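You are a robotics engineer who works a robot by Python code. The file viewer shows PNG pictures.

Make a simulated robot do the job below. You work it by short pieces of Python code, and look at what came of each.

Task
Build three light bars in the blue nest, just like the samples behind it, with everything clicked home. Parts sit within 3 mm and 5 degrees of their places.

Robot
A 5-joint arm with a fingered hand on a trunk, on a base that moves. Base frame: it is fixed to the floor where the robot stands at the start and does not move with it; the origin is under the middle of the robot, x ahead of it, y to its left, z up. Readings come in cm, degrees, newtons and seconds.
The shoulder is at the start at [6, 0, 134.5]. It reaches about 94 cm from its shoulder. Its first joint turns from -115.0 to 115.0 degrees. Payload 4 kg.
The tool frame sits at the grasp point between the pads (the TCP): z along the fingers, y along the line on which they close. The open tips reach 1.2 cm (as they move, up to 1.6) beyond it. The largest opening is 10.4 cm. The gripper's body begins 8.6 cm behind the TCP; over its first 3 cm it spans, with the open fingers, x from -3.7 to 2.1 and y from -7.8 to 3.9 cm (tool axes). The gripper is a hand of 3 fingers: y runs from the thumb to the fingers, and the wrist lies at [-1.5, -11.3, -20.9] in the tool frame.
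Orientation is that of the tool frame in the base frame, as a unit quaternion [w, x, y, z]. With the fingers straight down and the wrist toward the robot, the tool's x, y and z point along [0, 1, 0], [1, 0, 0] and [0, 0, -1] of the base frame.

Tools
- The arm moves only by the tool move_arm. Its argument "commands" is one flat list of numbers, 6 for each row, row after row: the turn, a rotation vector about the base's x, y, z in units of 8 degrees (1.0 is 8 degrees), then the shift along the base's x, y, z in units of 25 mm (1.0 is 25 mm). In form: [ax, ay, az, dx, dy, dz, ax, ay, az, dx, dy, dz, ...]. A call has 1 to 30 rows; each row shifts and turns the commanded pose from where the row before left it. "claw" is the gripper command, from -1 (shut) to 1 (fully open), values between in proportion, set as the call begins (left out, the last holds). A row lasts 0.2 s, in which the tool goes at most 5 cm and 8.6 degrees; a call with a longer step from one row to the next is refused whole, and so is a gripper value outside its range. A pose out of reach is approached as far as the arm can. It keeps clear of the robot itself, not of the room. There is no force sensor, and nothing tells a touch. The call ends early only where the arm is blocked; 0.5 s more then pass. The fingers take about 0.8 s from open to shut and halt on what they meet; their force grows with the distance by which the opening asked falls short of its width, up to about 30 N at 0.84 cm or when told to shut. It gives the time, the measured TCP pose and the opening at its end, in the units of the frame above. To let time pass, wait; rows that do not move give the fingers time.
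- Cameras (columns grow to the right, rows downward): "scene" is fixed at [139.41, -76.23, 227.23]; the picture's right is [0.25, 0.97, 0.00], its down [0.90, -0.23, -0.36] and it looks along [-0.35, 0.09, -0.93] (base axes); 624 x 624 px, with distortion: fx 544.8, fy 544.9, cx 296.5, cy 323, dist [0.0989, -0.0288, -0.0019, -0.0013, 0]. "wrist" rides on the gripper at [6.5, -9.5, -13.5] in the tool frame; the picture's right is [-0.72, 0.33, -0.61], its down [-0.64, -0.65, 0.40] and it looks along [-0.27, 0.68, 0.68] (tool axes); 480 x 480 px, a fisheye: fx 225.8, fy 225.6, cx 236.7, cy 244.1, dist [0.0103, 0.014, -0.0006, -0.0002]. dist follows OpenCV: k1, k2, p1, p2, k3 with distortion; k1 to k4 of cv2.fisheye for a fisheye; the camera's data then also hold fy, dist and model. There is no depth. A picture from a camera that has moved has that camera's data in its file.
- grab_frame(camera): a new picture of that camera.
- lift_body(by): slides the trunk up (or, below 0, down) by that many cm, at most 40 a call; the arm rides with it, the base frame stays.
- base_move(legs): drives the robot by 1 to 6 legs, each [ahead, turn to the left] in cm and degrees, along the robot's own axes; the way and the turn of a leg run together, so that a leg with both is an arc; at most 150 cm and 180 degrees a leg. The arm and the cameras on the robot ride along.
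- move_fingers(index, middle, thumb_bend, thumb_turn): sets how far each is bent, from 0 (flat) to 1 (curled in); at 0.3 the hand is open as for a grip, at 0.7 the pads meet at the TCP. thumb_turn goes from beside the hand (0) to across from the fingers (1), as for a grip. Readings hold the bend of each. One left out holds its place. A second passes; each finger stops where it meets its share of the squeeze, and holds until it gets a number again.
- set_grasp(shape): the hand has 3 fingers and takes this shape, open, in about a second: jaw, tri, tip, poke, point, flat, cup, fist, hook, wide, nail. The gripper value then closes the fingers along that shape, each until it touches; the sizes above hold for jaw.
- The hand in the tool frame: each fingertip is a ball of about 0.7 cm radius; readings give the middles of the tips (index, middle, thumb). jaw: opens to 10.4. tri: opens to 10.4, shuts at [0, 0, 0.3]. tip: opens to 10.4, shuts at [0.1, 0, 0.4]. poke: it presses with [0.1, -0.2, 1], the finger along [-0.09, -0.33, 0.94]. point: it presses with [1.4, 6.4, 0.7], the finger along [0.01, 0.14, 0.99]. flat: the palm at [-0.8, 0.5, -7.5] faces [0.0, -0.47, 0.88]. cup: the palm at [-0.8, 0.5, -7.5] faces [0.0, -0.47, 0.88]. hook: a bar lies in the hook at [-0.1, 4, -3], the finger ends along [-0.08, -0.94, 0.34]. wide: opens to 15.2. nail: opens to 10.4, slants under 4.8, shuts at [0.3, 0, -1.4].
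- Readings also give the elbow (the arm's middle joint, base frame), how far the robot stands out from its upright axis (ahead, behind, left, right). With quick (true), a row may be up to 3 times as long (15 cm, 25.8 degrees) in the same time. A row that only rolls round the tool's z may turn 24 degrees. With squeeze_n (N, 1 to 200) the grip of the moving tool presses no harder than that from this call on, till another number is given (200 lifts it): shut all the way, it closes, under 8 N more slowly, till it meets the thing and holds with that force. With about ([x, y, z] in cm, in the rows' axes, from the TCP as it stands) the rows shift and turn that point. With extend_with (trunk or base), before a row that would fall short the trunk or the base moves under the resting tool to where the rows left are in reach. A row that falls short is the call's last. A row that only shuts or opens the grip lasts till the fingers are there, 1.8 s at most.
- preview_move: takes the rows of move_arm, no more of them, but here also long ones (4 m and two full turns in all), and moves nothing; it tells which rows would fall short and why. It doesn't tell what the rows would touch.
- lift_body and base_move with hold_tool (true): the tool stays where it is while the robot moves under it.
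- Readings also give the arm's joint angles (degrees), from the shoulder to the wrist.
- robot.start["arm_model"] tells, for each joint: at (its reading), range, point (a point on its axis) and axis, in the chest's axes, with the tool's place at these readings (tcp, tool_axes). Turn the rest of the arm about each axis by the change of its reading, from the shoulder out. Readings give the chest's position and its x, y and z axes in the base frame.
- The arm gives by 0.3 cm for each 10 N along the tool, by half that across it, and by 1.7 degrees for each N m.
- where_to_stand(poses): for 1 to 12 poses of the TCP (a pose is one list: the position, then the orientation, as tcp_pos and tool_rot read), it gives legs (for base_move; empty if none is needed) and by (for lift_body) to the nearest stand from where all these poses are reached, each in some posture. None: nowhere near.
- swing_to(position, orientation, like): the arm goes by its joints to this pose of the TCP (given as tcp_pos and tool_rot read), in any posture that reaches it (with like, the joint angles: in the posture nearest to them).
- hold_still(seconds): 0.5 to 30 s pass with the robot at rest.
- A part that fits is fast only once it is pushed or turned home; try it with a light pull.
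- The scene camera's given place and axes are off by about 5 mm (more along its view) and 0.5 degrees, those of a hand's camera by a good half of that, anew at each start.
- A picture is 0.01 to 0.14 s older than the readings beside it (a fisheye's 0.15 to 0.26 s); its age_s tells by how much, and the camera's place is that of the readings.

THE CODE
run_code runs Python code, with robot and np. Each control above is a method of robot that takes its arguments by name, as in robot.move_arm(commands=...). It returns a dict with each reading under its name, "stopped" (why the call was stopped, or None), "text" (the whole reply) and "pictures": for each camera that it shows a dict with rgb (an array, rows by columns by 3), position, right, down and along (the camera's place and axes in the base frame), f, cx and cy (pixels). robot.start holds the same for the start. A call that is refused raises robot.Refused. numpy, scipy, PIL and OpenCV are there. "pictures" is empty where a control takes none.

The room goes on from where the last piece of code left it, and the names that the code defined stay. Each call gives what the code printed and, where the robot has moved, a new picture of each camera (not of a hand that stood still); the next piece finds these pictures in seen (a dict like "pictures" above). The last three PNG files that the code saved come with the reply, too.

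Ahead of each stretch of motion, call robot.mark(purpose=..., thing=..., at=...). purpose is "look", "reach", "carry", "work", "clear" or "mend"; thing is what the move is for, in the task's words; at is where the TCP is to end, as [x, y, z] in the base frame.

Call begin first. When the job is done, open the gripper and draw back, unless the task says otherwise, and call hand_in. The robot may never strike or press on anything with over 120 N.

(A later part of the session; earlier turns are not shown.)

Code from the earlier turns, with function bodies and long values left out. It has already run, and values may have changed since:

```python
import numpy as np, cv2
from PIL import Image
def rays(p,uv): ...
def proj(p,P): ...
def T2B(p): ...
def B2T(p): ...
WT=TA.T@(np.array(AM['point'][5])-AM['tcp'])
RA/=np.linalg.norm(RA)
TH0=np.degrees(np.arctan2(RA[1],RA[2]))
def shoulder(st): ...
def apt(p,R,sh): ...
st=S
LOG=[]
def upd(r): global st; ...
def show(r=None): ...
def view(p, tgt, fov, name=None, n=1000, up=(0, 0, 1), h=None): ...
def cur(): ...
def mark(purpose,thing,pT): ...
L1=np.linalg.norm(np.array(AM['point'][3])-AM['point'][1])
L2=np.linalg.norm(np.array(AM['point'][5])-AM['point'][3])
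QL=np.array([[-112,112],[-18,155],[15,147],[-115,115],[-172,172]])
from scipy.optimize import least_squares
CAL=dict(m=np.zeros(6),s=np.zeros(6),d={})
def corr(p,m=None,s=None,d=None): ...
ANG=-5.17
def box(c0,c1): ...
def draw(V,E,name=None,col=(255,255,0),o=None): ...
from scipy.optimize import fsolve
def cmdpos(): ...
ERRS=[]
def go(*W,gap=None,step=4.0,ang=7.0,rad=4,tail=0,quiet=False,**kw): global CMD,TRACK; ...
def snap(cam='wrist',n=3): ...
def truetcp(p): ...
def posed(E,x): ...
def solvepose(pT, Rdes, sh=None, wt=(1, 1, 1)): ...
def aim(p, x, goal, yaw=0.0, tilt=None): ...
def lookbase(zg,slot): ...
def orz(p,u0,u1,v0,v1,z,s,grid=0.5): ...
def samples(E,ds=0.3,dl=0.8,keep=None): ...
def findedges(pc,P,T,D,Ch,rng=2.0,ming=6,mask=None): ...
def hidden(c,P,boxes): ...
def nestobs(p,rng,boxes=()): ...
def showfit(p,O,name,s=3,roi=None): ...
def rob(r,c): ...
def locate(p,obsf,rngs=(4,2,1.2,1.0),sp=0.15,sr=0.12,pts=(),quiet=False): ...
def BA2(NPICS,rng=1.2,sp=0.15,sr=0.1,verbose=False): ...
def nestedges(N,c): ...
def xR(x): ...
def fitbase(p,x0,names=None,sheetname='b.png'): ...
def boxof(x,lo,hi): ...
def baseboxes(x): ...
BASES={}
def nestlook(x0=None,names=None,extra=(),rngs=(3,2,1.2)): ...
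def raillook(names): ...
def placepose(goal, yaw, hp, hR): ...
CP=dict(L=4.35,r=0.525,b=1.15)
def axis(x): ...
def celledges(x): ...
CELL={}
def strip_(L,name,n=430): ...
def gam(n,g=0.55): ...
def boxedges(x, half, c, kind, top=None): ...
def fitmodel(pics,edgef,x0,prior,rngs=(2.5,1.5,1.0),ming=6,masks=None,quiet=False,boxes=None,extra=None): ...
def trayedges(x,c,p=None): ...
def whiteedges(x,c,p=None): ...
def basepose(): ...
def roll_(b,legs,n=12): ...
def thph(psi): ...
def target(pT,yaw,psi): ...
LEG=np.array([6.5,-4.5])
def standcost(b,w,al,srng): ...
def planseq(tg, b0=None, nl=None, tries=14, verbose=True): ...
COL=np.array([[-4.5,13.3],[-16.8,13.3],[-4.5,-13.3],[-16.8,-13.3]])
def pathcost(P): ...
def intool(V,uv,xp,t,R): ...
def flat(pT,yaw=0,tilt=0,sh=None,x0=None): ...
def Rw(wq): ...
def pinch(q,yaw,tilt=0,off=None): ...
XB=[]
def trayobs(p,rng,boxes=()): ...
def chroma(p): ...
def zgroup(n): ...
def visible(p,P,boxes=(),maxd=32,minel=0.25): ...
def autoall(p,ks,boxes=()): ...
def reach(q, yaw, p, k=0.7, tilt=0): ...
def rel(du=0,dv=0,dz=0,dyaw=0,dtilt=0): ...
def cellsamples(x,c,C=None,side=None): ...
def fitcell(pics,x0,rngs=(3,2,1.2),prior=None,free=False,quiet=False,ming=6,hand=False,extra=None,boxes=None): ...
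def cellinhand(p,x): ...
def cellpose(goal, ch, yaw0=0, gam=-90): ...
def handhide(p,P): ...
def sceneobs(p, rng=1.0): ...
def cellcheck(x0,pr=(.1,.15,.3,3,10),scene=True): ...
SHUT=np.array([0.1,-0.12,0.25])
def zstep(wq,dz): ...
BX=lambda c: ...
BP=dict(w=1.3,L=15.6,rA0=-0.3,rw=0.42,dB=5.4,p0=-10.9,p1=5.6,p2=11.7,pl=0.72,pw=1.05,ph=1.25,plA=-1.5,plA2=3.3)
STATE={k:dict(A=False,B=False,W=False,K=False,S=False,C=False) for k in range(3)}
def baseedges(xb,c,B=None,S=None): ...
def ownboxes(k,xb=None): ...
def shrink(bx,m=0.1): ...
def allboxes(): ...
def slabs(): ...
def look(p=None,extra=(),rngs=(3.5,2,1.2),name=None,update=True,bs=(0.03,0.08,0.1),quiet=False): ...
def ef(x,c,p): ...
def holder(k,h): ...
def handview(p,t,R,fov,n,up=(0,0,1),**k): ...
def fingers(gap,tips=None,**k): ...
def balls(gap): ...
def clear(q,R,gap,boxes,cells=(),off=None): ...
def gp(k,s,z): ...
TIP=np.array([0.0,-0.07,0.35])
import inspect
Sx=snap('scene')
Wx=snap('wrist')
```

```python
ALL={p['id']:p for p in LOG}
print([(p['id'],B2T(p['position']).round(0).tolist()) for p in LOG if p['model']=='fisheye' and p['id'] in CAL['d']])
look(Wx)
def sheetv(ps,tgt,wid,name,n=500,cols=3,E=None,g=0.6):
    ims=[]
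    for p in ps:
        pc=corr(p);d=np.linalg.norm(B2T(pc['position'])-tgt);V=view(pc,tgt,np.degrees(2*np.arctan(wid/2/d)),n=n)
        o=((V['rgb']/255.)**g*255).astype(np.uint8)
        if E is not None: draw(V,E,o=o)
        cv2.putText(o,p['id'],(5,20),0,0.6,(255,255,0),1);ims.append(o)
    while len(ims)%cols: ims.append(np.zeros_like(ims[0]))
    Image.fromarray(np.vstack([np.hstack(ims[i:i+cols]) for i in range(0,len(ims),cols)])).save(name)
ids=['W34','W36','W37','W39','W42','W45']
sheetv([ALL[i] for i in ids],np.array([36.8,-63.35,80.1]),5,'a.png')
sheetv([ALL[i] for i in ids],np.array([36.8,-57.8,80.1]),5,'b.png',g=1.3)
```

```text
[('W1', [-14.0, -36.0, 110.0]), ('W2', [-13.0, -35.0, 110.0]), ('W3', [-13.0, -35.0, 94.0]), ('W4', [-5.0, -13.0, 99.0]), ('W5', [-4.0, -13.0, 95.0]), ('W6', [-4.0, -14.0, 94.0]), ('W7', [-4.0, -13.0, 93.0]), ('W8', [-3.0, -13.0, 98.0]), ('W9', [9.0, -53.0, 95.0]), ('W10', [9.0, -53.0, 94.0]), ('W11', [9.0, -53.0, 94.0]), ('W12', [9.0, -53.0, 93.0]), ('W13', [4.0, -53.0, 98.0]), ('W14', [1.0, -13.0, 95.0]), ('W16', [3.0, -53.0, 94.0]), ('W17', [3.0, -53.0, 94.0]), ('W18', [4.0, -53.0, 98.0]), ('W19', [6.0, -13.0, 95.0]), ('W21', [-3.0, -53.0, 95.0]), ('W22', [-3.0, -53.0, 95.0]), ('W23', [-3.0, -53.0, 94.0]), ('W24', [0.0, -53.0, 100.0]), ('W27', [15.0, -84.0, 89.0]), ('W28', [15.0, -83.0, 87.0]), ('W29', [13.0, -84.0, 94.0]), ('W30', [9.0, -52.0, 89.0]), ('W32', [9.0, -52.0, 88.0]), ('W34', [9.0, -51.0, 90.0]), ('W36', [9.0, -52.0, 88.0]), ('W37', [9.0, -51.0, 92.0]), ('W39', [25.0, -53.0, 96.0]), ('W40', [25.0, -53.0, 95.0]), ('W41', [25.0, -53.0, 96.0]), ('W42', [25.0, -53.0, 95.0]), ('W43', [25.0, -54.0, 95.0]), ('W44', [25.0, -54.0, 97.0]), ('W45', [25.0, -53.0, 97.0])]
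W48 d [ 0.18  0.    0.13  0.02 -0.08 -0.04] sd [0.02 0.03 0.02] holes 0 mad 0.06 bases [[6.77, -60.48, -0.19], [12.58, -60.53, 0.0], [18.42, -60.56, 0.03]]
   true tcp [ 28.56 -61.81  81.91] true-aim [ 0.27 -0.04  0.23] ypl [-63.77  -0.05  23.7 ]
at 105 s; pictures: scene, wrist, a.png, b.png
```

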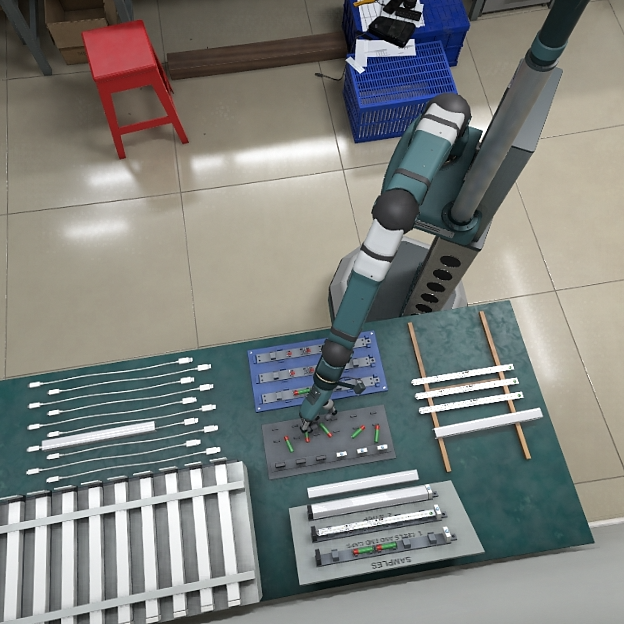

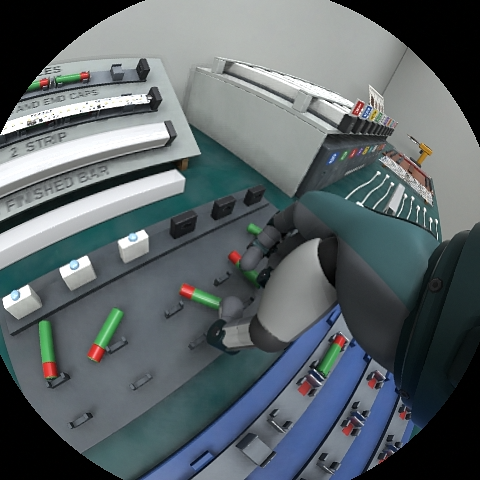

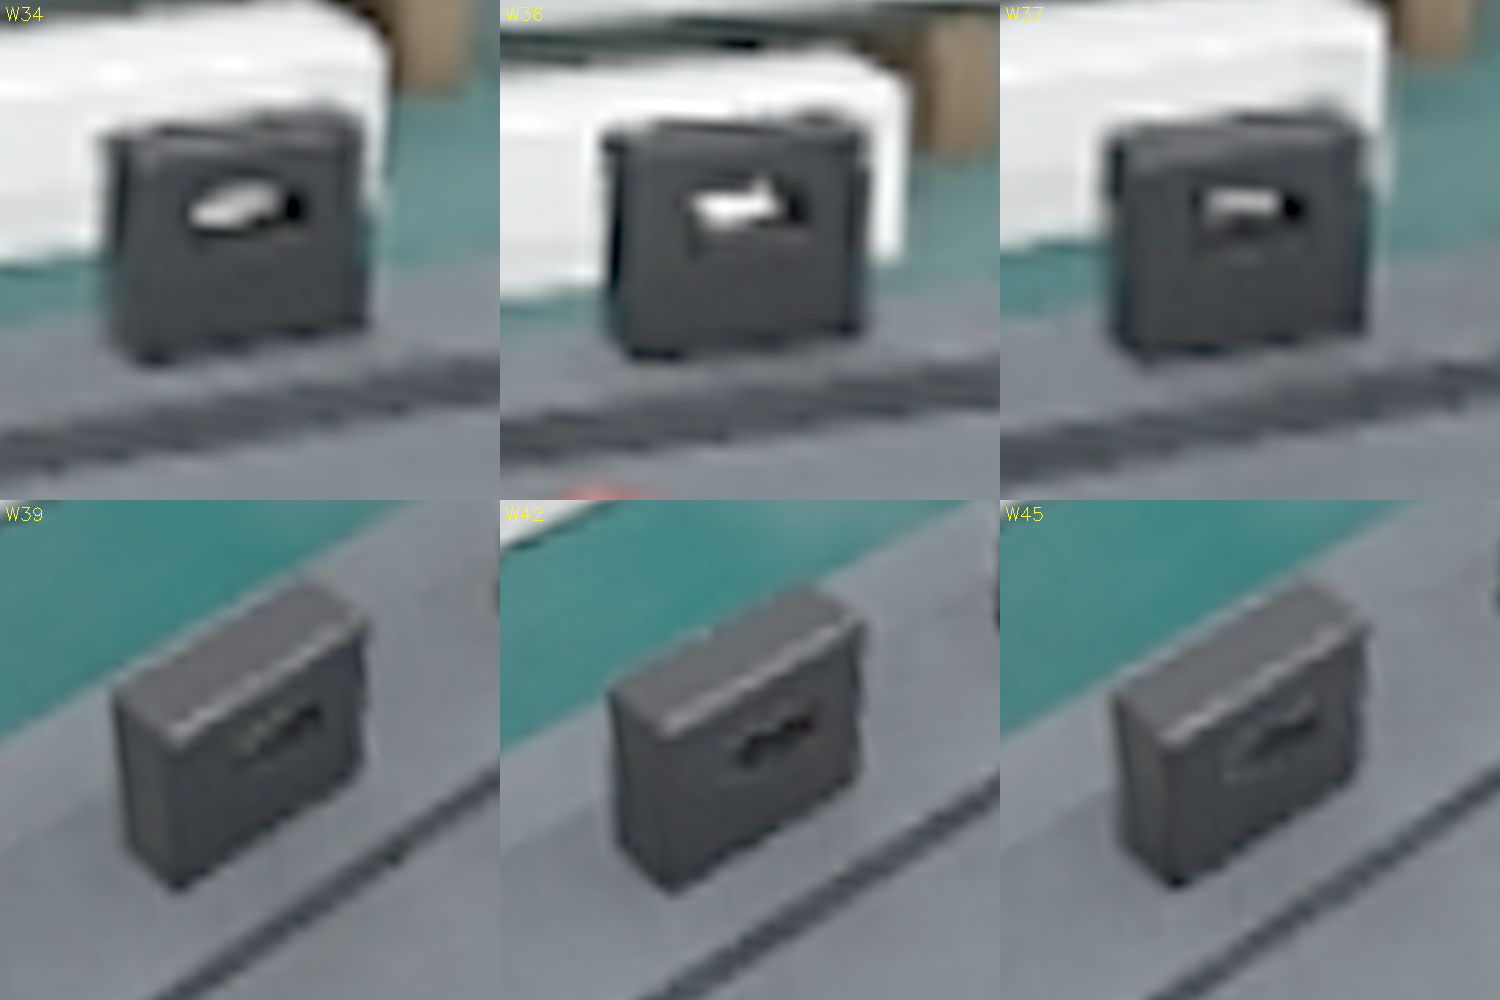

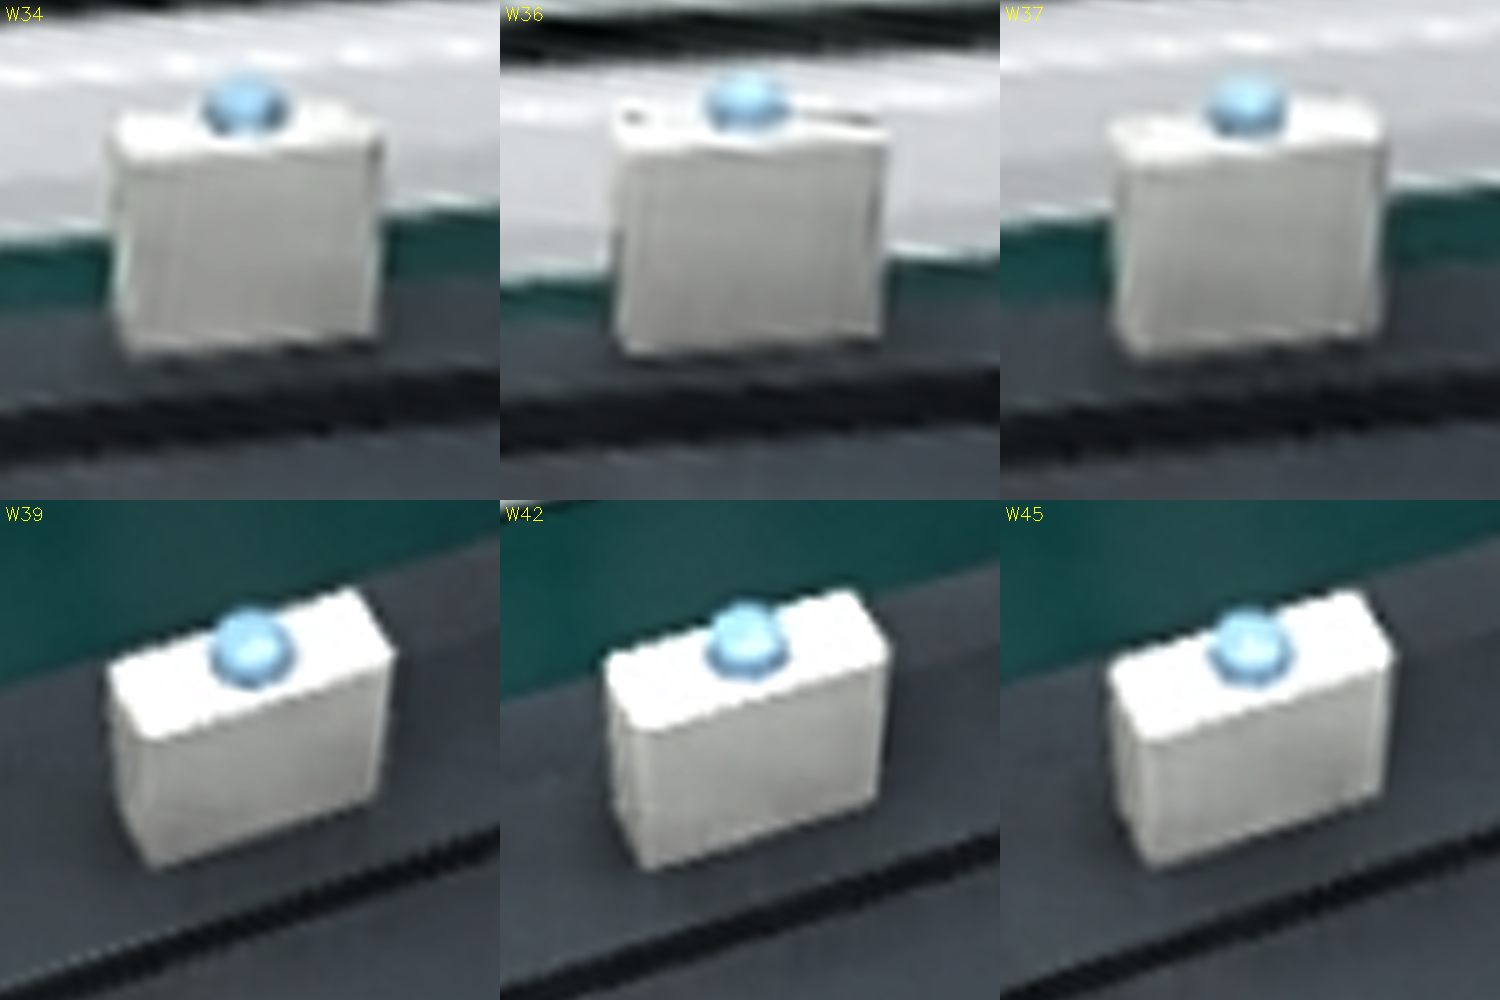

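```python
CAPP=[ALL[i] for i in ['W27','W28','W29','W30','W34','W36','W37','W39','W40','W42','W44','W45','W48']]
def capE(x,c,p,kind,half):
    E=boxedges(x,half,c,kind)
    out=[]
    for e in E:
        ok=e[4]
        if e[5]=='top' and kind=='black': ok=False
        out.append((e[0],e[1],e[2] if e[5]=='sil' else -e[2]*1.0,e[3],ok))
    return out
CAPS={}
for nm,v,kind in [('K0',-74.25,'black'),('K1',-68.8,'black'),('K2',-63.35,'black'),('W0',-57.8,'white'),('W1',-52.35,'white'),('W2',-46.95,'white')]:
    def ef(z,c,p):
        x=np.r_[z[0],z[1],z[2]+z[6],0,0,z[3]]
        E=boxedges(x,[z[4],z[5],z[6]],c,kind)
        return [(e[0],e[1],e[2],e[3],e[4] and e[5]=='sil') for e in E]
    z,O=fitmodel(CAPP,ef,[36.8,v,79.08,0,.47,1.3,1.1],[.3,.3,.2,5,.1,.1,.2],ming=4)
    CAPS[nm]=z
z=CAPS['K2'];sheetv([ALL[i] for i in ['W28','W29','W37','W39','W42','W48']],np.array([36.8,-63.35,80.1]),5,'a.png',E=posed(box([-z[4],-z[5],0],[z[4],z[5],2*z[6]]),np.r_[z[:3],0,0,z[3]]))
z=CAPS['W0'];sheetv([ALL[i] for i in ['W28','W29','W37','W39','W42','W48']],np.array([36.8,-57.8,80.1]),5,'b.png',g=1.2,E=posed(box([-z[4],-z[5],0],[z[4],z[5],2*z[6]]),np.r_[z[:3],0,0,z[3]]))
```

```text
fit [ 36.82 -74.12  79.23  -0.8    0.44   1.24   1.08] sd [0.01 0.01 0.01 0.49 0.01 0.01 0.01] n [11, 11, 24, 0, 0, 0, 0, 38, 39, 38, 38, 38, 38] mad 0.11
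fit [ 36.84 -68.7   79.16  -0.56   0.43   1.26   1.11] sd [0.01 0.01 0.01 0.43 0.01 0.01 0.01] n [0, 0, 6, 34, 34, 36, 33, 42, 42, 42, 42, 42, 42] mad 0.15
fit [ 36.85 -63.27  79.15  -0.08   0.43   1.27   1.12] sd [0.01 0.01 0.01 0.38 0.01 0.01 0.01] n [0, 0, 0, 42, 42, 42, 42, 42, 41, 42, 42, 42, 42] mad 0.16
fit [ 36.87 -57.81  79.22   0.     0.48   1.28   1.09] sd [0.01 0.   0.01 0.34 0.01 0.   0.01] n [0, 0, 0, 30, 30, 27, 33, 42, 40, 40, 41, 41, 42] mad 0.12
fit [ 36.93 -52.36  79.23   0.12   0.55   1.3    1.01] sd [0.01 0.   0.01 0.28 0.01 0.   0.01] n [18, 1, 23, 35, 38, 31, 37, 43, 41, 41, 44, 43, 43] mad 0.15
fit [ 36.86 -46.91  79.23   0.1    0.48   1.27   1.09] sd [0.01 0.   0.01 0.3  0.01 0.   0.01] n [35, 23, 41, 27, 31, 23, 34, 41, 25, 27, 41, 40, 40] mad 0.12
at 105 s; pictures: a.png, b.png
```

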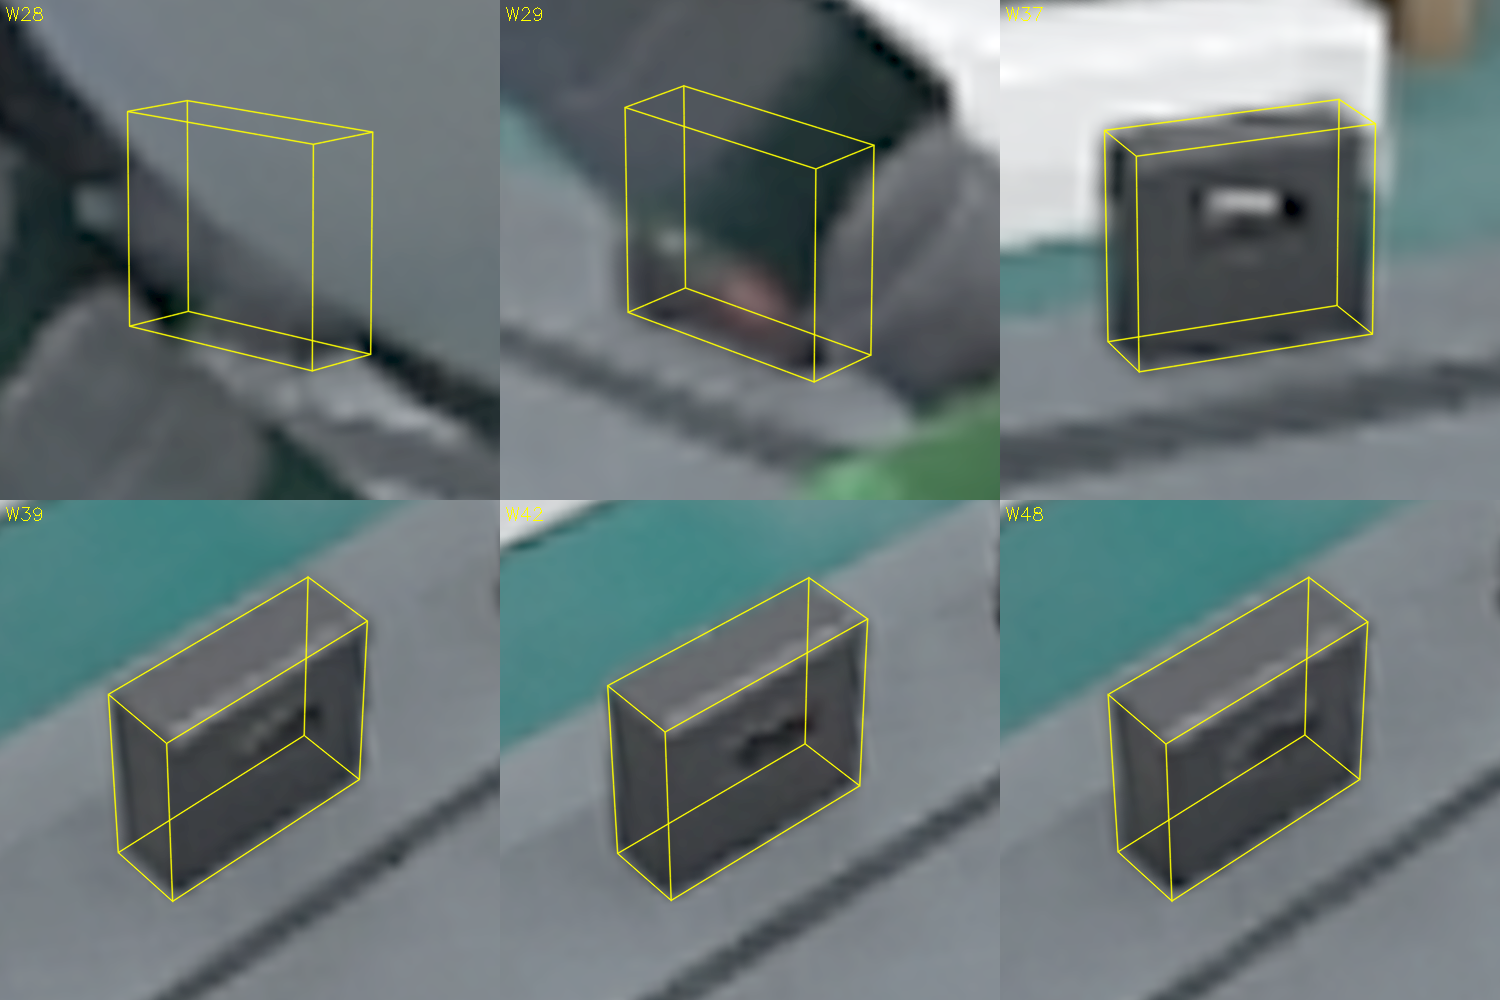

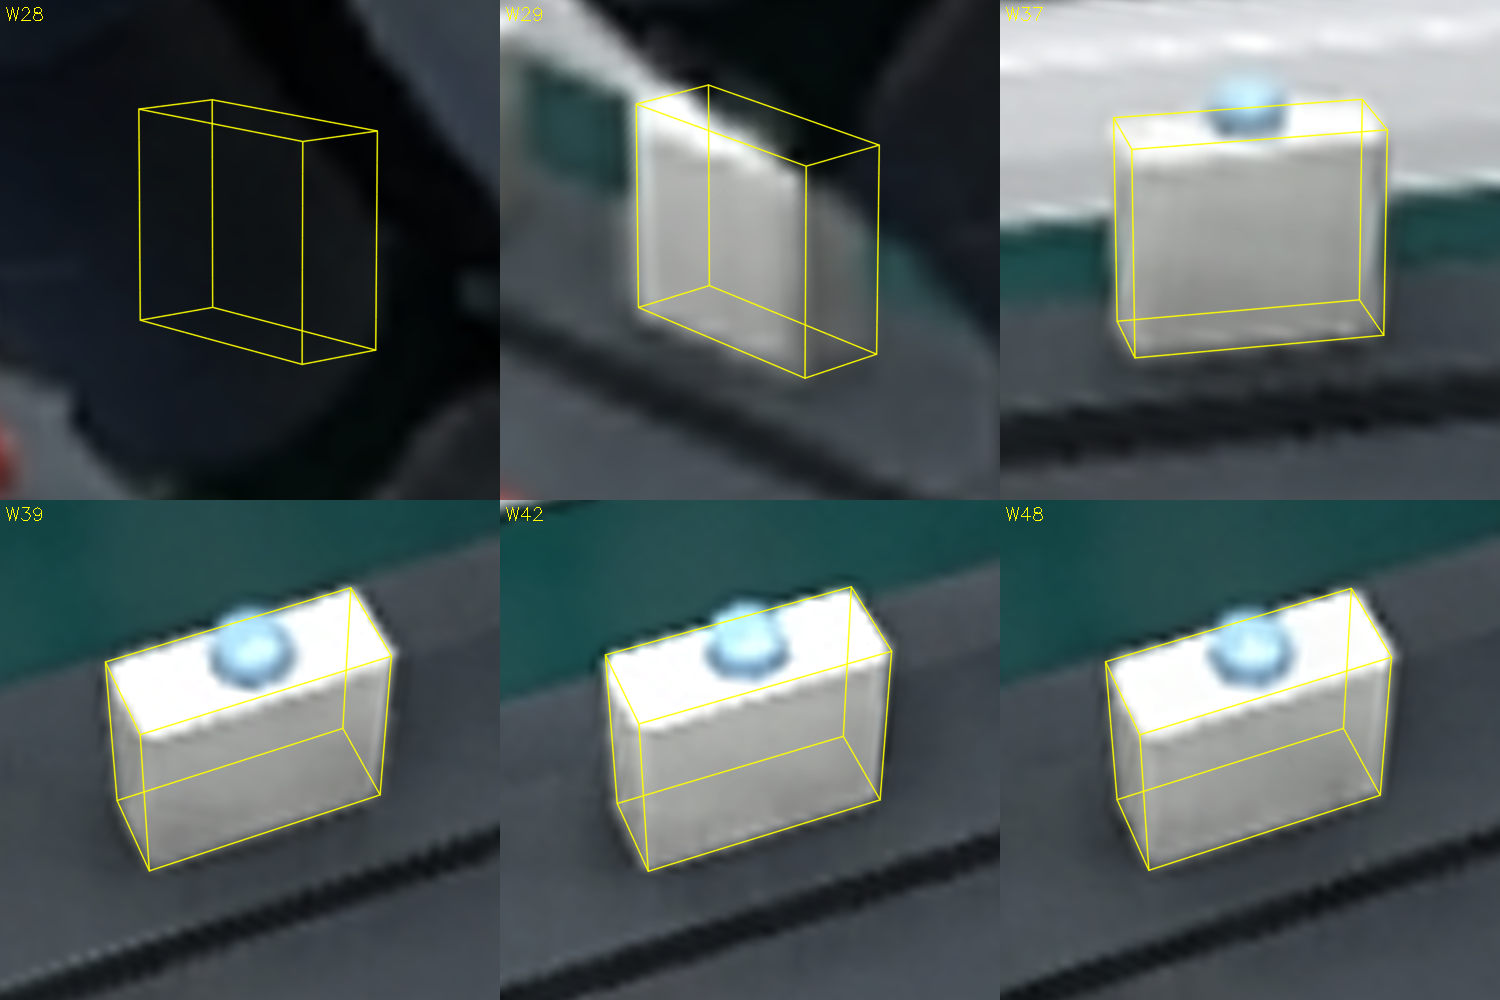

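```python
CAPX={nm:np.array([36.86,-63.27+5.453*i,79.2+1.1,0,0,0.]) for nm,i in zip(['K0','K1','K2','W0','W1','W2'],range(-2,4))}
def capseat(k,e): return np.r_[BASES[k][:3]+xR(BASES[k])@[0,14.97*(1 if e=='W' else -1),1.1],0,0,90+BASES[k][5]]
for psi in (30,34,38):
    print('psi',psi)
    out=planseq([([36.86,-63.27,81.2],0,psi),([18.42,-75.53,81.4],90,psi),([29.74,-60.57,78.0],97,40),([18.42,-59.75,79],0,40)],nl=[1,2,1,2],tries=6)
```

```text
psi 30
cost 272.1
  legs [[2.6, 47.0]] stand [-30.44 -18.51 -75.57] al -30 off 0.21 s 62.8 q 46 pen 0.57
  legs [[75.4, -25.5], [31.6, 72.6]] stand [ -15.63 -119.98  -28.42] al 60 off -0.23 s 41.7 q 88 pen 0.19
  legs [[-2.2, -16.3]] stand [ -17.36 -118.7   -44.76] al 57 off -0.02 s 59.2 q 102 pen 0.02
  legs [[-28.7, -42.2], [-82.4, -4.7]] stand [-29.88 -10.66 -91.63] al -40 off 0.09 s 48.4 q 52 pen 0.01
psi 34
cost 282.0
  legs [[-2.8, 56.4]] stand [-29.84 -13.36 -66.12] al -34 off 0.51 s 63.5 q 32 pen 2.22
  legs [[66.2, -45.6], [41.7, 79.3]] stand [ -16.75 -114.46  -32.42] al 56 off 0.01 s 37.1 q 88 pen 0.05
  legs [[1.5, -8.9]] stand [ -15.53 -115.38  -41.34] al 57 off -0.24 s 55.0 q 98 pen 0.22
  legs [[-27.7, -44.2], [-80.5, -5.7]] stand [-29.87 -10.7  -91.27] al -40 off 0.09 s 48.3 q 51 pen 0.01
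psi 38
cost 544.3
  legs [[1.3, 144.9]] stand [-29.43 -16.75  22.36] al -38 off 0.70 s 62.1 q -60 pen 0.05
  legs [[-11.6, 84.6], [-102.2, -17.5]] stand [ -19.32 -127.04   89.54] al 52 off 0.08 s 43.3 q -38 pen 5.48
  legs [[-5.6, -2.0]] stand [ -19.46 -132.64   87.59] al 57 off -3.11 s 65.6 q -31 pen 16.84
  legs [[93.8, 17.1], [13.7, -84.4]] stand [-23.72 -28.65  20.3 ] al -40 off -0.00 s 32.8 q -60 pen 6.28
at 105 s; pictures: none, as the robot has not moved
```

```python
print(COL,LEG)
for psi in (22,25,28):
    print('psi',psi)
    out=planseq([([36.86,-63.27,81.2],0,psi),([18.42,-75.53,81.4],90,psi),([29.74,-60.57,78.0],97,40)],nl=[1,2,1],tries=6)
print(robot.start['arm_model'])
```

```text
[[ -4.5  13.3]
 [-16.8  13.3]
 [ -4.5 -13.3]
 [-16.8 -13.3]] [ 6.5 -4.5]
psi 22
cost 282.5
  legs [[13.7, 39.4]] stand [-33.01 -29.08 -83.1 ] al -22 off 0.05 s 62.3 q 61 pen 0.10
  legs [[77.8, -4.8], [27.9, 59.8]] stand [ -12.81 -129.22  -28.11] al 68 off -2.55 s 49.7 q 96 pen 10.24
  legs [[-9.0, 27.4]] stand [ -21.48 -126.99   -0.69] al 57 off 0.24 s 63.9 q 58 pen 8.53
psi 25
cost 180.7
  legs [[9.5, 40.9]] stand [-31.98 -25.08 -81.63] al -25 off 0.09 s 62.4 q 57 pen 0.18
  legs [[78.1, -10.7], [29.5, 62.5]] stand [ -14.35 -127.47  -29.85] al 65 off -1.18 s 48.6 q 95 pen 2.72
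  legs [[-7.1, 18.4]] stand [ -20.95 -124.99  -11.45] al 57 off 0.10 s 63.0 q 68 pen 1.72
psi 28
cost 149.3
  legs [[5.3, 43.8]] stand [-31.   -21.12 -78.73] al -28 off 0.14 s 62.6 q 51 pen 0.35
  legs [[77.4, -19.0], [31.4, 67.0]] stand [ -15.73 -124.77  -30.73] al 62 off -0.19 s 46.5 q 93 pen 0.09
  legs [[-4.7, 0.8]] stand [ -19.8  -122.39  -29.9 ] al 57 off 0.06 s 62.1 q 87 pen 0.00
{'at': [-36.23, 59.03, 0.0, 146.04, 0.0, -90.66, 2.49], 'range': [[-112.0, 112.0], [-18.0, 155.0], [0.0, 0.0], [2.0, 147.0], [0.0, 0.0], [-115.0, 115.0], [-172.0, 172.0]], 'point': [[6.0, -0.02, -9.99], [6.0, -0.02, 0.01], [13.04, 5.14, 5.25], [31.02, 18.31, 14.27], [29.87, 17.47, 2.41], [21.63, 11.44, -19.44], [26.77, 15.2, -22.33]], 'axis': [[0.0, 0.0002, -1.0], [-0.591, 0.8066, 0.0001], [0.0, 0.0, 0.0], [-0.591, 0.8066, 0.0001], [0.0, 0.0, 0.0], [-0.591, 0.8066, 0.0001], [0.7346, 0.5383, -0.4131]], 'slides': [False, False, False, False, False, False, False], 'tcp': [36.79, 24.6, -32.31], 'tool_axes': [[-0.576, 0.8165, 0.0397], [0.7285, 0.4907, 0.478], [0.3708, 0.3043, -0.8775]]}
at 105 s; pictures: none, as the robot has not moved
```

```python
for p in LOG:
    if p['model']=='fisheye' and int(p['id'][1:])>=25: print(p['id'],p['st']['finger_gap'],p['st']['fingertips'],p['st']['bend'])
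print(st['text'])
```

```text
W25 9.42 [[0.04, 5.34, 0.41], [-0.93, -0.35, -4.38], [0.01, -5.7, 0.2]] [0.33, 0.9, 0.34, 0.98]
W27 2.42 [[-0.02, 1.94, 0.45], [-0.85, -0.45, -4.64], [-0.08, -1.89, 0.22]] [0.61, 0.93, 0.61, 1.0]
W28 2.42 [[-0.02, 1.94, 0.45], [-0.85, -0.45, -4.64], [-0.08, -1.89, 0.22]] [0.61, 0.93, 0.61, 1.0]
W29 0.81 [[0.08, 0.83, 0.44], [-0.78, -0.24, -5.92], [-0.02, -1.19, 0.14]] [0.69, 1.0, 0.66, 1.0]
W30 0.41 [[0.08, 0.83, 0.44], [-0.78, -0.24, -5.92], [0.1, -1.02, 0.14]] [0.68, 1.0, 0.67, 1.0]
W32 0.08 [[0.09, 0.45, 0.4], [-0.74, -0.33, -5.21], [-0.08, -0.71, 0.25]] [0.7, 0.96, 0.68, 1.0]
W34 0.0 [[0.2, 0.19, 0.31], [-0.78, -0.31, -5.79], [0.0, -0.48, 0.18]] [0.71, 1.0, 0.71, 1.0]
W36 0.09 [[0.14, 0.35, 0.3], [-0.82, -0.32, -5.61], [-0.1, -0.49, 0.2]] [0.71, 0.99, 0.72, 1.0]
W37 0.0 [[0.2, 0.18, 0.31], [-0.76, -0.2, -5.84], [-0.1, -0.49, 0.2]] [0.71, 1.0, 0.71, 1.0]
W39 1.6 [[-0.03, 1.53, 0.42], [-0.87, -0.4, -4.7], [-0.03, -1.84, 0.3]] [0.62, 0.93, 0.63, 1.0]
W40 1.97 [[0.14, 1.25, 0.32], [-0.87, -0.4, -4.7], [-0.03, -1.84, 0.3]] [0.66, 0.93, 0.63, 1.0]
W41 1.95 [[-0.13, 1.99, 0.53], [-0.91, -0.31, -4.68], [-0.03, -1.84, 0.3]] [0.59, 0.93, 0.63, 1.0]
W42 1.52 [[0.05, 1.5, 0.45], [-0.91, -0.31, -4.68], [-0.03, -1.53, 0.2]] [0.63, 0.93, 0.64, 1.0]
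W43 0.54 [[0.12, 0.92, 0.47], [-0.87, -0.31, -5.17], [0.05, -0.88, 0.29]] [0.67, 0.95, 0.69, 1.0]
W44 0.0 [[0.12, 0.64, 0.36], [-0.86, -0.38, -4.89], [0.04, -0.42, 0.34]] [0.68, 0.94, 0.7, 1.0]
W45 3.46 [[0.22, 2.09, -1.38], [-0.9, -0.38, -4.67], [0.22, -2.09, -1.51]] [0.71, 0.93, 0.44, 1.0]
W48 3.46 [[0.22, 2.09, -1.38], [-0.9, -0.38, -4.67], [0.22, -2.09, -1.51]] [0.71, 0.93, 0.44, 1.0]
clock: 104.6
tcp_pos: [114.75, -63.47, 81.78]
tool_rot: [-0.038, 0.962, 0.179, 0.201]
finger_gap: 3.46
shape: nail
bend: [0.71, 0.93, 0.44, 1.0]
fingertips: [[0.22, 2.09, -1.38], [-0.9, -0.38, -4.67], [0.22, -2.09, -1.51]]
joint angles: [-86.6, 72.7, 0.0, 67.1, 0.0, -2.7, 36.0]
elbow: [82.23, -39.23, 125.26]
joints allow a turn about the tool's z of: [0.0, 0.0]
trunk travel left (down, up): [-69.8, 29.2]
robot x, y, heading: [60.78, -12.51, -127.7]
stands out: [28.6, 28.6, 79.0, 32.6]
chest position: [60.6, -12.69, 118.37]
chest axes: [[-0.6104, -0.7921, 0.0], [0.7921, -0.6104, -0.0003], [0.0002, -0.0002, 1.0]]
at 105 s; pictures: none, as the robot has not moved
```

```python
mark('reach','black end cap',[36.86,-63.27,81.0])
th,ph=thph(29)
go([29.0,-62,84.5,41,-22],[30.5,-62.5,87.5,th,ph],step=4,ang=8,rad=2)
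upd(robot.set_grasp(shape='tip'))
out=planseq([([36.86,-63.27,81.2],0,29),([18.42,-75.53,81.4],90,29),([29.74,-60.57,78.0],97,40)],nl=[1,2,1],tries=6)
upd(robot.base_move(legs=[[float(a),float(b)] for a,b in out[0][0]],hold_tool=True));TRACK=False;show();print(st['text'])
```

```text
t 107.6 tcp [ 30.54 -62.72  87.46] yaw,tilt,lean [ -3.01  -0.2  -24.74] gap 2.16 rows 11 err [ 0.04 -0.22 -0.04] rot [-0.04  0.2   0.19]
cost 149.1
  legs [[3.9, 45.2]] stand [-30.7  -19.81 -77.31] al -29 off 0.17 s 62.7 q 48 pen 0.44
  legs [[76.7, -22.2], [31.6, 69.7]] stand [ -15.87 -122.81  -29.82] al 61 off -0.12 s 44.6 q 91 pen 0.04
  legs [[-3.5, 0.1]] stand [ -18.94 -121.06  -29.74] al 57 off 0.05 s 60.4 q 87 pen 0.00
t 113.7 tcpT [ 30.49 -62.61  87.39] al,th,ph,off [-31.26  43.42  36.67  -0.1 ] gap 9.28 shT [-32.57 -23.22 118.49] head -106.03 q [-75.0, 66.0, 0.0, 67.6, 0.0, 3.1, -36.8]
clock: 113.7
tcp_pos: [116.77, -64.45, 87.39]
tool_rot: [0.139, 0.738, 0.641, -0.158]
finger_gap: 9.28
shape: tip
bend: [0.32, 0.93, 0.35, 0.98]
fingertips: [[-0.03, 5.36, 0.35], [-0.9, -0.38, -4.67], [0.02, -5.88, 0.12]]
joint angles: [-75.0, 66.0, 0.0, 67.6, 0.0, 3.1, -36.8]
elbow: [83.77, -38.8, 128.53]
trunk travel left (down, up): [-69.8, 29.2]
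robot x, y, heading: [59.91, -13.57, -111.2]
stands out: [28.8, 28.6, 77.9, 32.6]
chest position: [59.74, -13.97, 118.48]
chest axes: [[-0.3669, -0.9303, 0.0], [0.9303, -0.3669, -0.0003], [0.0003, -0.0001, 1.0]]
cut short: leg 1
at 114 s; pictures: scene, wrist
```

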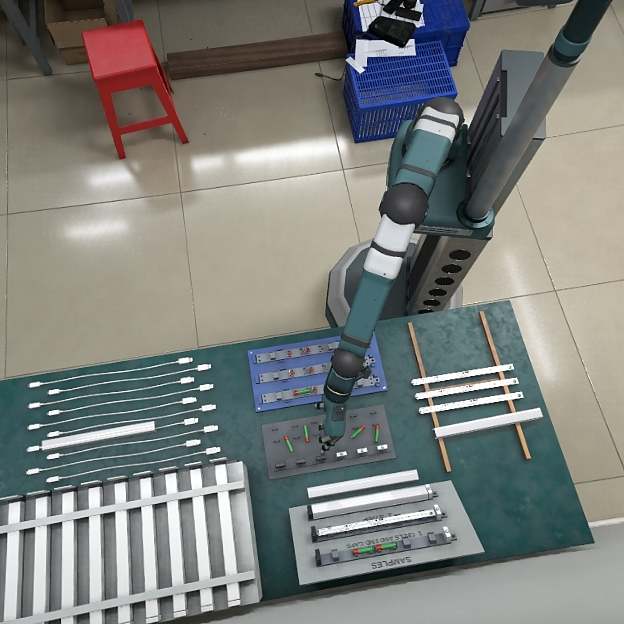

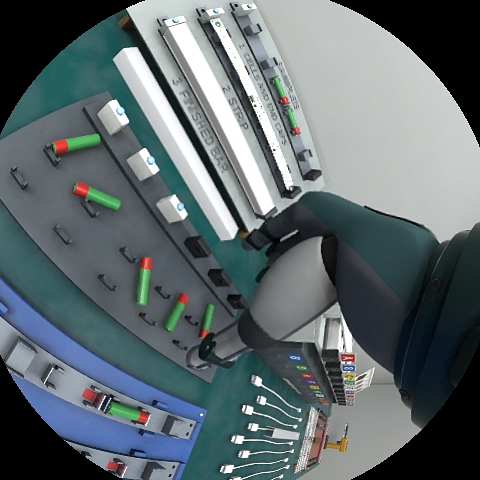

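```python
def holdleg(turn):
    # arc that turns the base and leaves the shoulder in the arm's plane
    b=basepose();p,R=cur();w=B2T(p+R@WT);al=apt(p,R,shoulder(st))[0]-ANG
    L=fsolve(lambda L:standcost(roll_(b,[[L[0],turn]])[-1],w,al,(33,62))[0],[0.])[0];P=roll_(b,[[L,turn]])
    print('leg',L,turn,'offs',np.round([standcost(x,w,al,(33,62))[0] for x in P[::3]],2),'end',P[-1],'pen',pathcost(P));return [[float(L),float(turn)]]
lg=holdleg(31)
upd(robot.base_move(legs=lg,hold_tool=True));TRACK=False;show();print(st['text'].split('\n')[-1])
def capedges(x,c,p,kind,half=None):
    E=boxedges(x,half or HC[kind],c,kind);return [(e[0],e[1],e[2],e[3],e[4] and e[5]=='sil') for e in E]
HC={'black':[0.44,1.26,1.11],'white':[0.48,1.28,1.09]}
CAPB=box([-.48,-1.3,-1.1],[.48,1.3,1.1])
print(pinch([36.86,-63.27,83.2],0,5))
```

```text
leg 2.195720605950542 31 offs [-0.23  0.03  0.15  0.14  0.  ] end [-30.81 -19.43 -75.03] pen 0.0
t 121.1 tcpT [ 29.93 -63.12  87.46] al,th,ph,off [-31.76  43.64  36.61   0.04] gap 9.34 shT [-29.4  -25.36 118.39] head -75.73 q [-44.1, 60.3, 0.0, 80.1, 0.0, -4.0, -36.6]
chest axes: [[0.1571, -0.9876, 0.0], [0.9876, 0.1571, -0.0001], [0.0001, 0.0, 1.0]]
[np.float64(36.90261955084603), np.float64(-63.109633808842254), np.float64(83.51601623139163), np.float64(49.102586791220574), np.float64(37.14747555393878)]
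at 121 s; pictures: scene, wrist
```

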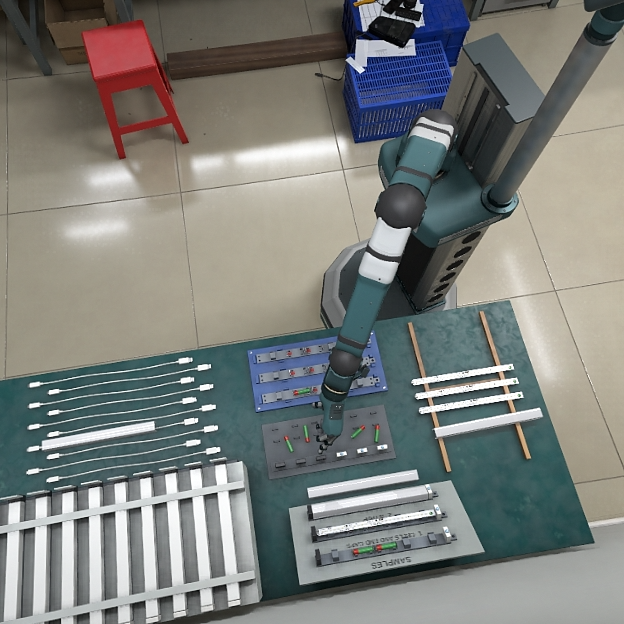

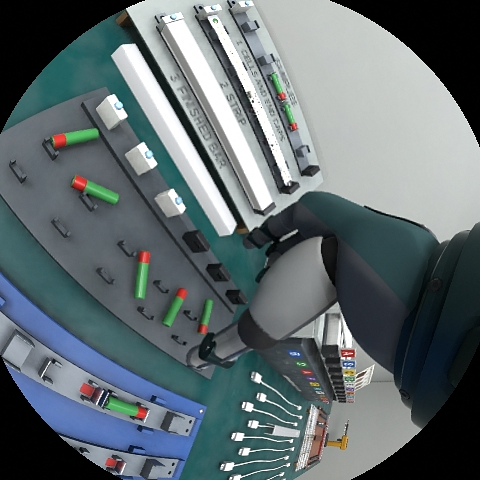

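```python
wq=pinch([36.80,-63.27,81.7],0,5)
go(zstep(wq,3.2),wq,gap=2.8,tail=1,rad=2.5,squeeze_n=15)
W=look()
def capfit(p,kind,x0,prior=(.15,.15,.1,2,2,3),rngs=(2.5,1.5,1.0),extra=None,quiet=False,boxes=None,ming=4):
    x=np.array(x0,float);x0=x.copy();pr=np.array(prior,float);pc=corr(p);c=B2T(pc['position'])
    ef=lambda x:capedges(x,c,p,kind)
    for rng in rngs:
        P,T,D,Ch,K=samples(ef(x),ds=0.12);q,n,ok=findedges(pc,P,T,D,Ch,rng,ming,np.ones((480,480),bool));ok&=~handhide(p,P)
        if boxes is not None: ok&=~hidden(c,P,boxes)
        M=(P-x[:3])@xR(x)
        def res(z): return np.r_[rob(((proj(pc,T2B(M@xR(z).T+z[:3]))-q)*n).sum(1)[ok],0.4*rng)/0.4,(z-x0)/pr,extra(z) if extra else []]
        s=least_squares(res,x);x=s.x
    sd=np.sqrt(np.diag(np.linalg.pinv(s.jac.T@s.jac)))
    if not quiet: print('cap',x,'sd',sd,'n',ok.sum(),'mad %.2f'%(np.median(abs(s.fun[:ok.sum()]))*0.4))
    p['cappts']=q[ok];return x
def capview(p,x,name='a.png',fov=22,n=750,g=0.6,E=None):
    pc=corr(p);V=view(pc,x[:3]+[0,0,-.2],fov,n=n);raw=((V['rgb']/255.)**g*255).astype(np.uint8);o=raw.copy();draw(V,posed(CAPB,x),o=o)
    t,R=truetcp(p)
    for f in p['st']['fingertips'][::2]:
        q=T2B(t+R@f);c=proj(V,q);cv2.circle(o,tuple(int(a) for a in c),int(0.7/np.linalg.norm(q-V['position'])*V['f']),(0,255,255),1)
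    if 'cappts' in p:
        for uv in proj(V,pc['position']+rays(pc,p['cappts'])): cv2.circle(o,tuple(int(a) for a in uv),2,(255,0,0),-1)
    if E is not None: draw(V,E,col=(255,0,255),o=o)
    Image.fromarray(np.hstack([raw,o])).save(name)
x=capfit(W,'black',CAPX['K2']);capview(W,x)
t,R=truetcp(W);print([t+R@f for f in st['fingertips']])
```

```text
t 130.7 tcp [ 37.18 -63.3   82.1 ] yaw,tilt,lean [  0.1    4.91 -27.32] gap 3.04 rows 5 err [ 0.33 -0.19  0.08] rot [-0.03  0.09  0.1 ]
W49 d [ 0.21  0.21  0.07  0.06 -0.03  0.01] sd [0.01 0.08 0.02] holes 0 mad 0.05 bases [[6.77, -60.48, -0.19], [12.58, -60.53, 0.0], [18.42, -60.56, 0.03]]
   true tcp [ 37.38 -63.09  82.17] true-aim [0.54 0.03 0.15] ypl [  0.11   4.93 -27.26]
cap [ 36.85 -63.15  80.28   0.38  -0.32  -0.01] sd [0.05 0.05 0.05 0.83 0.8  0.82] n 56 mad 0.09
[array([ 39.65, -63.2 ,  81.96]), array([ 36.58, -61.67,  86.85]), array([ 35.12, -63.23,  81.78])]
at 131 s; pictures: scene, wrist, a.png
```

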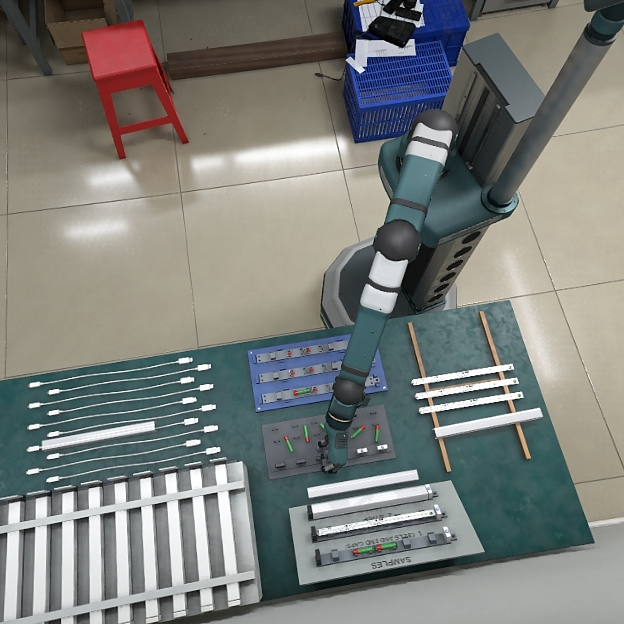

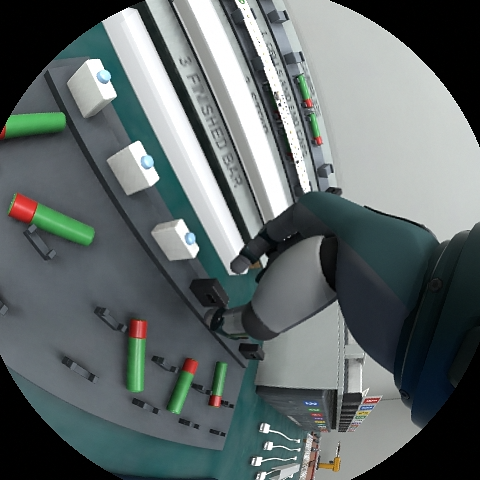

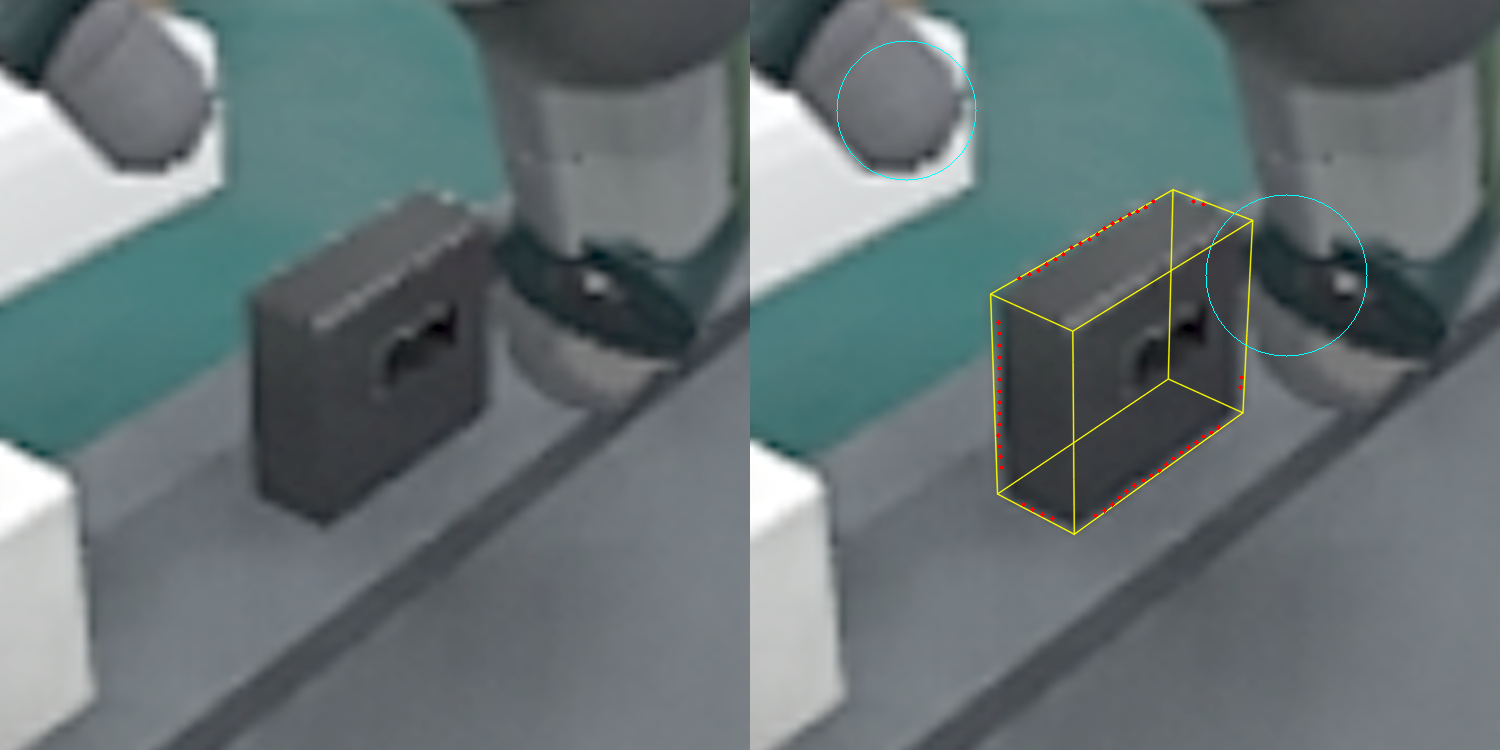

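```python
print(np.round(ERRS,2).tolist())
def tipmid(p):
    t,R=truetcp(p);f=np.array(p['st']['fingertips']);return t+R@(f[0]+f[2])/2
def servo(d,k=0.5,dyaw=0,dtilt=0):
    # shift the true pose by d; a share of the present following error is taken to stay
    e=B2T(cur()[0])-B2T(cmdpos());d=np.array(d)+(1-k)*e
    return rel(*d,dyaw=dyaw,dtilt=dtilt)
d=np.r_[x[:2],x[2]+0.4]-tipmid(W);print(d)
go(servo(d),tail=1,gap=2.0)
W=look();x=capfit(W,'black',CAPX['K2']);capview(W,x);print(tipmid(W)-x[:3],st['fingertips'])
```

```text
[[0.19, 0.07, -0.24], [0.14, -0.07, 0.57], [0.01, -0.08, -0.09], [-0.0, -0.03, -0.05], [0.04, -0.01, 0.02], [0.0, -0.07, 0.3], [0.04, -0.1, 0.14], [-0.06, 0.07, 0.11], [-0.21, -0.12, -0.09], [0.09, -0.12, 0.07], [-0.07, -0.04, 0.09], [-0.15, 0.0, 0.02], [-0.07, 0.06, 0.13], [-0.19, 0.01, 0.1], [-0.04, 0.09, -0.03], [-0.01, 0.02, 0.04], [-0.1, 0.02, -0.04], [-0.07, 0.07, 0.26], [0.06, -0.02, 0.24], [0.04, 0.04, 0.13], [0.03, -0.08, -0.1], [0.09, -0.13, -0.18], [0.04, -0.05, -0.13], [0.01, -0.14, -0.05], [-0.01, -0.13, -0.13], [0.17, -0.02, 0.36], [-0.13, 0.02, -0.08], [0.16, -0.06, 0.3], [-0.12, 0.06, 0.04], [0.1, 0.19, 0.08], [0.31, -0.15, 0.5], [0.06, -0.1, 0.06], [0.13, -0.18, -0.03], [0.06, -0.12, 0.34], [0.04, -0.17, 0.28], [0.07, -0.04, 0.16], [0.09, -0.05, 0.11], [0.04, -0.22, -0.04], [0.33, -0.19, 0.08]]
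[-0.53  0.06 -1.19]
t 131.6 tcp [ 36.56 -63.11  81.  ] yaw,tilt,lean [ -0.06   4.94 -27.32] gap 2.09 rows 2 err [0.08 0.03 0.13] rot [ 0.16  0.06 -0.04]
W50 d [ 0.12  0.23  0.05  0.03 -0.04  0.12] sd [0.01 0.09 0.02] holes 0 mad 0.06 bases [[6.77, -60.48, -0.19], [12.58, -60.53, 0.0], [18.42, -60.56, 0.03]]
   true tcp [ 36.67 -62.88  81.05] true-aim [0.2  0.25 0.17] ypl [  0.06   4.98 -27.29]
cap [ 36.85 -63.23  80.27  -0.15  -0.12  -0.32] sd [0.07 0.06 0.05 1.13 1.1  1.51] n 45 mad 0.09
[-0.25  0.3   0.52] [[0.09, 1.25, 0.29], [-0.9, -0.39, -4.86], [0.06, -1.45, 0.21]]
at 132 s; pictures: scene, wrist, a.png
```

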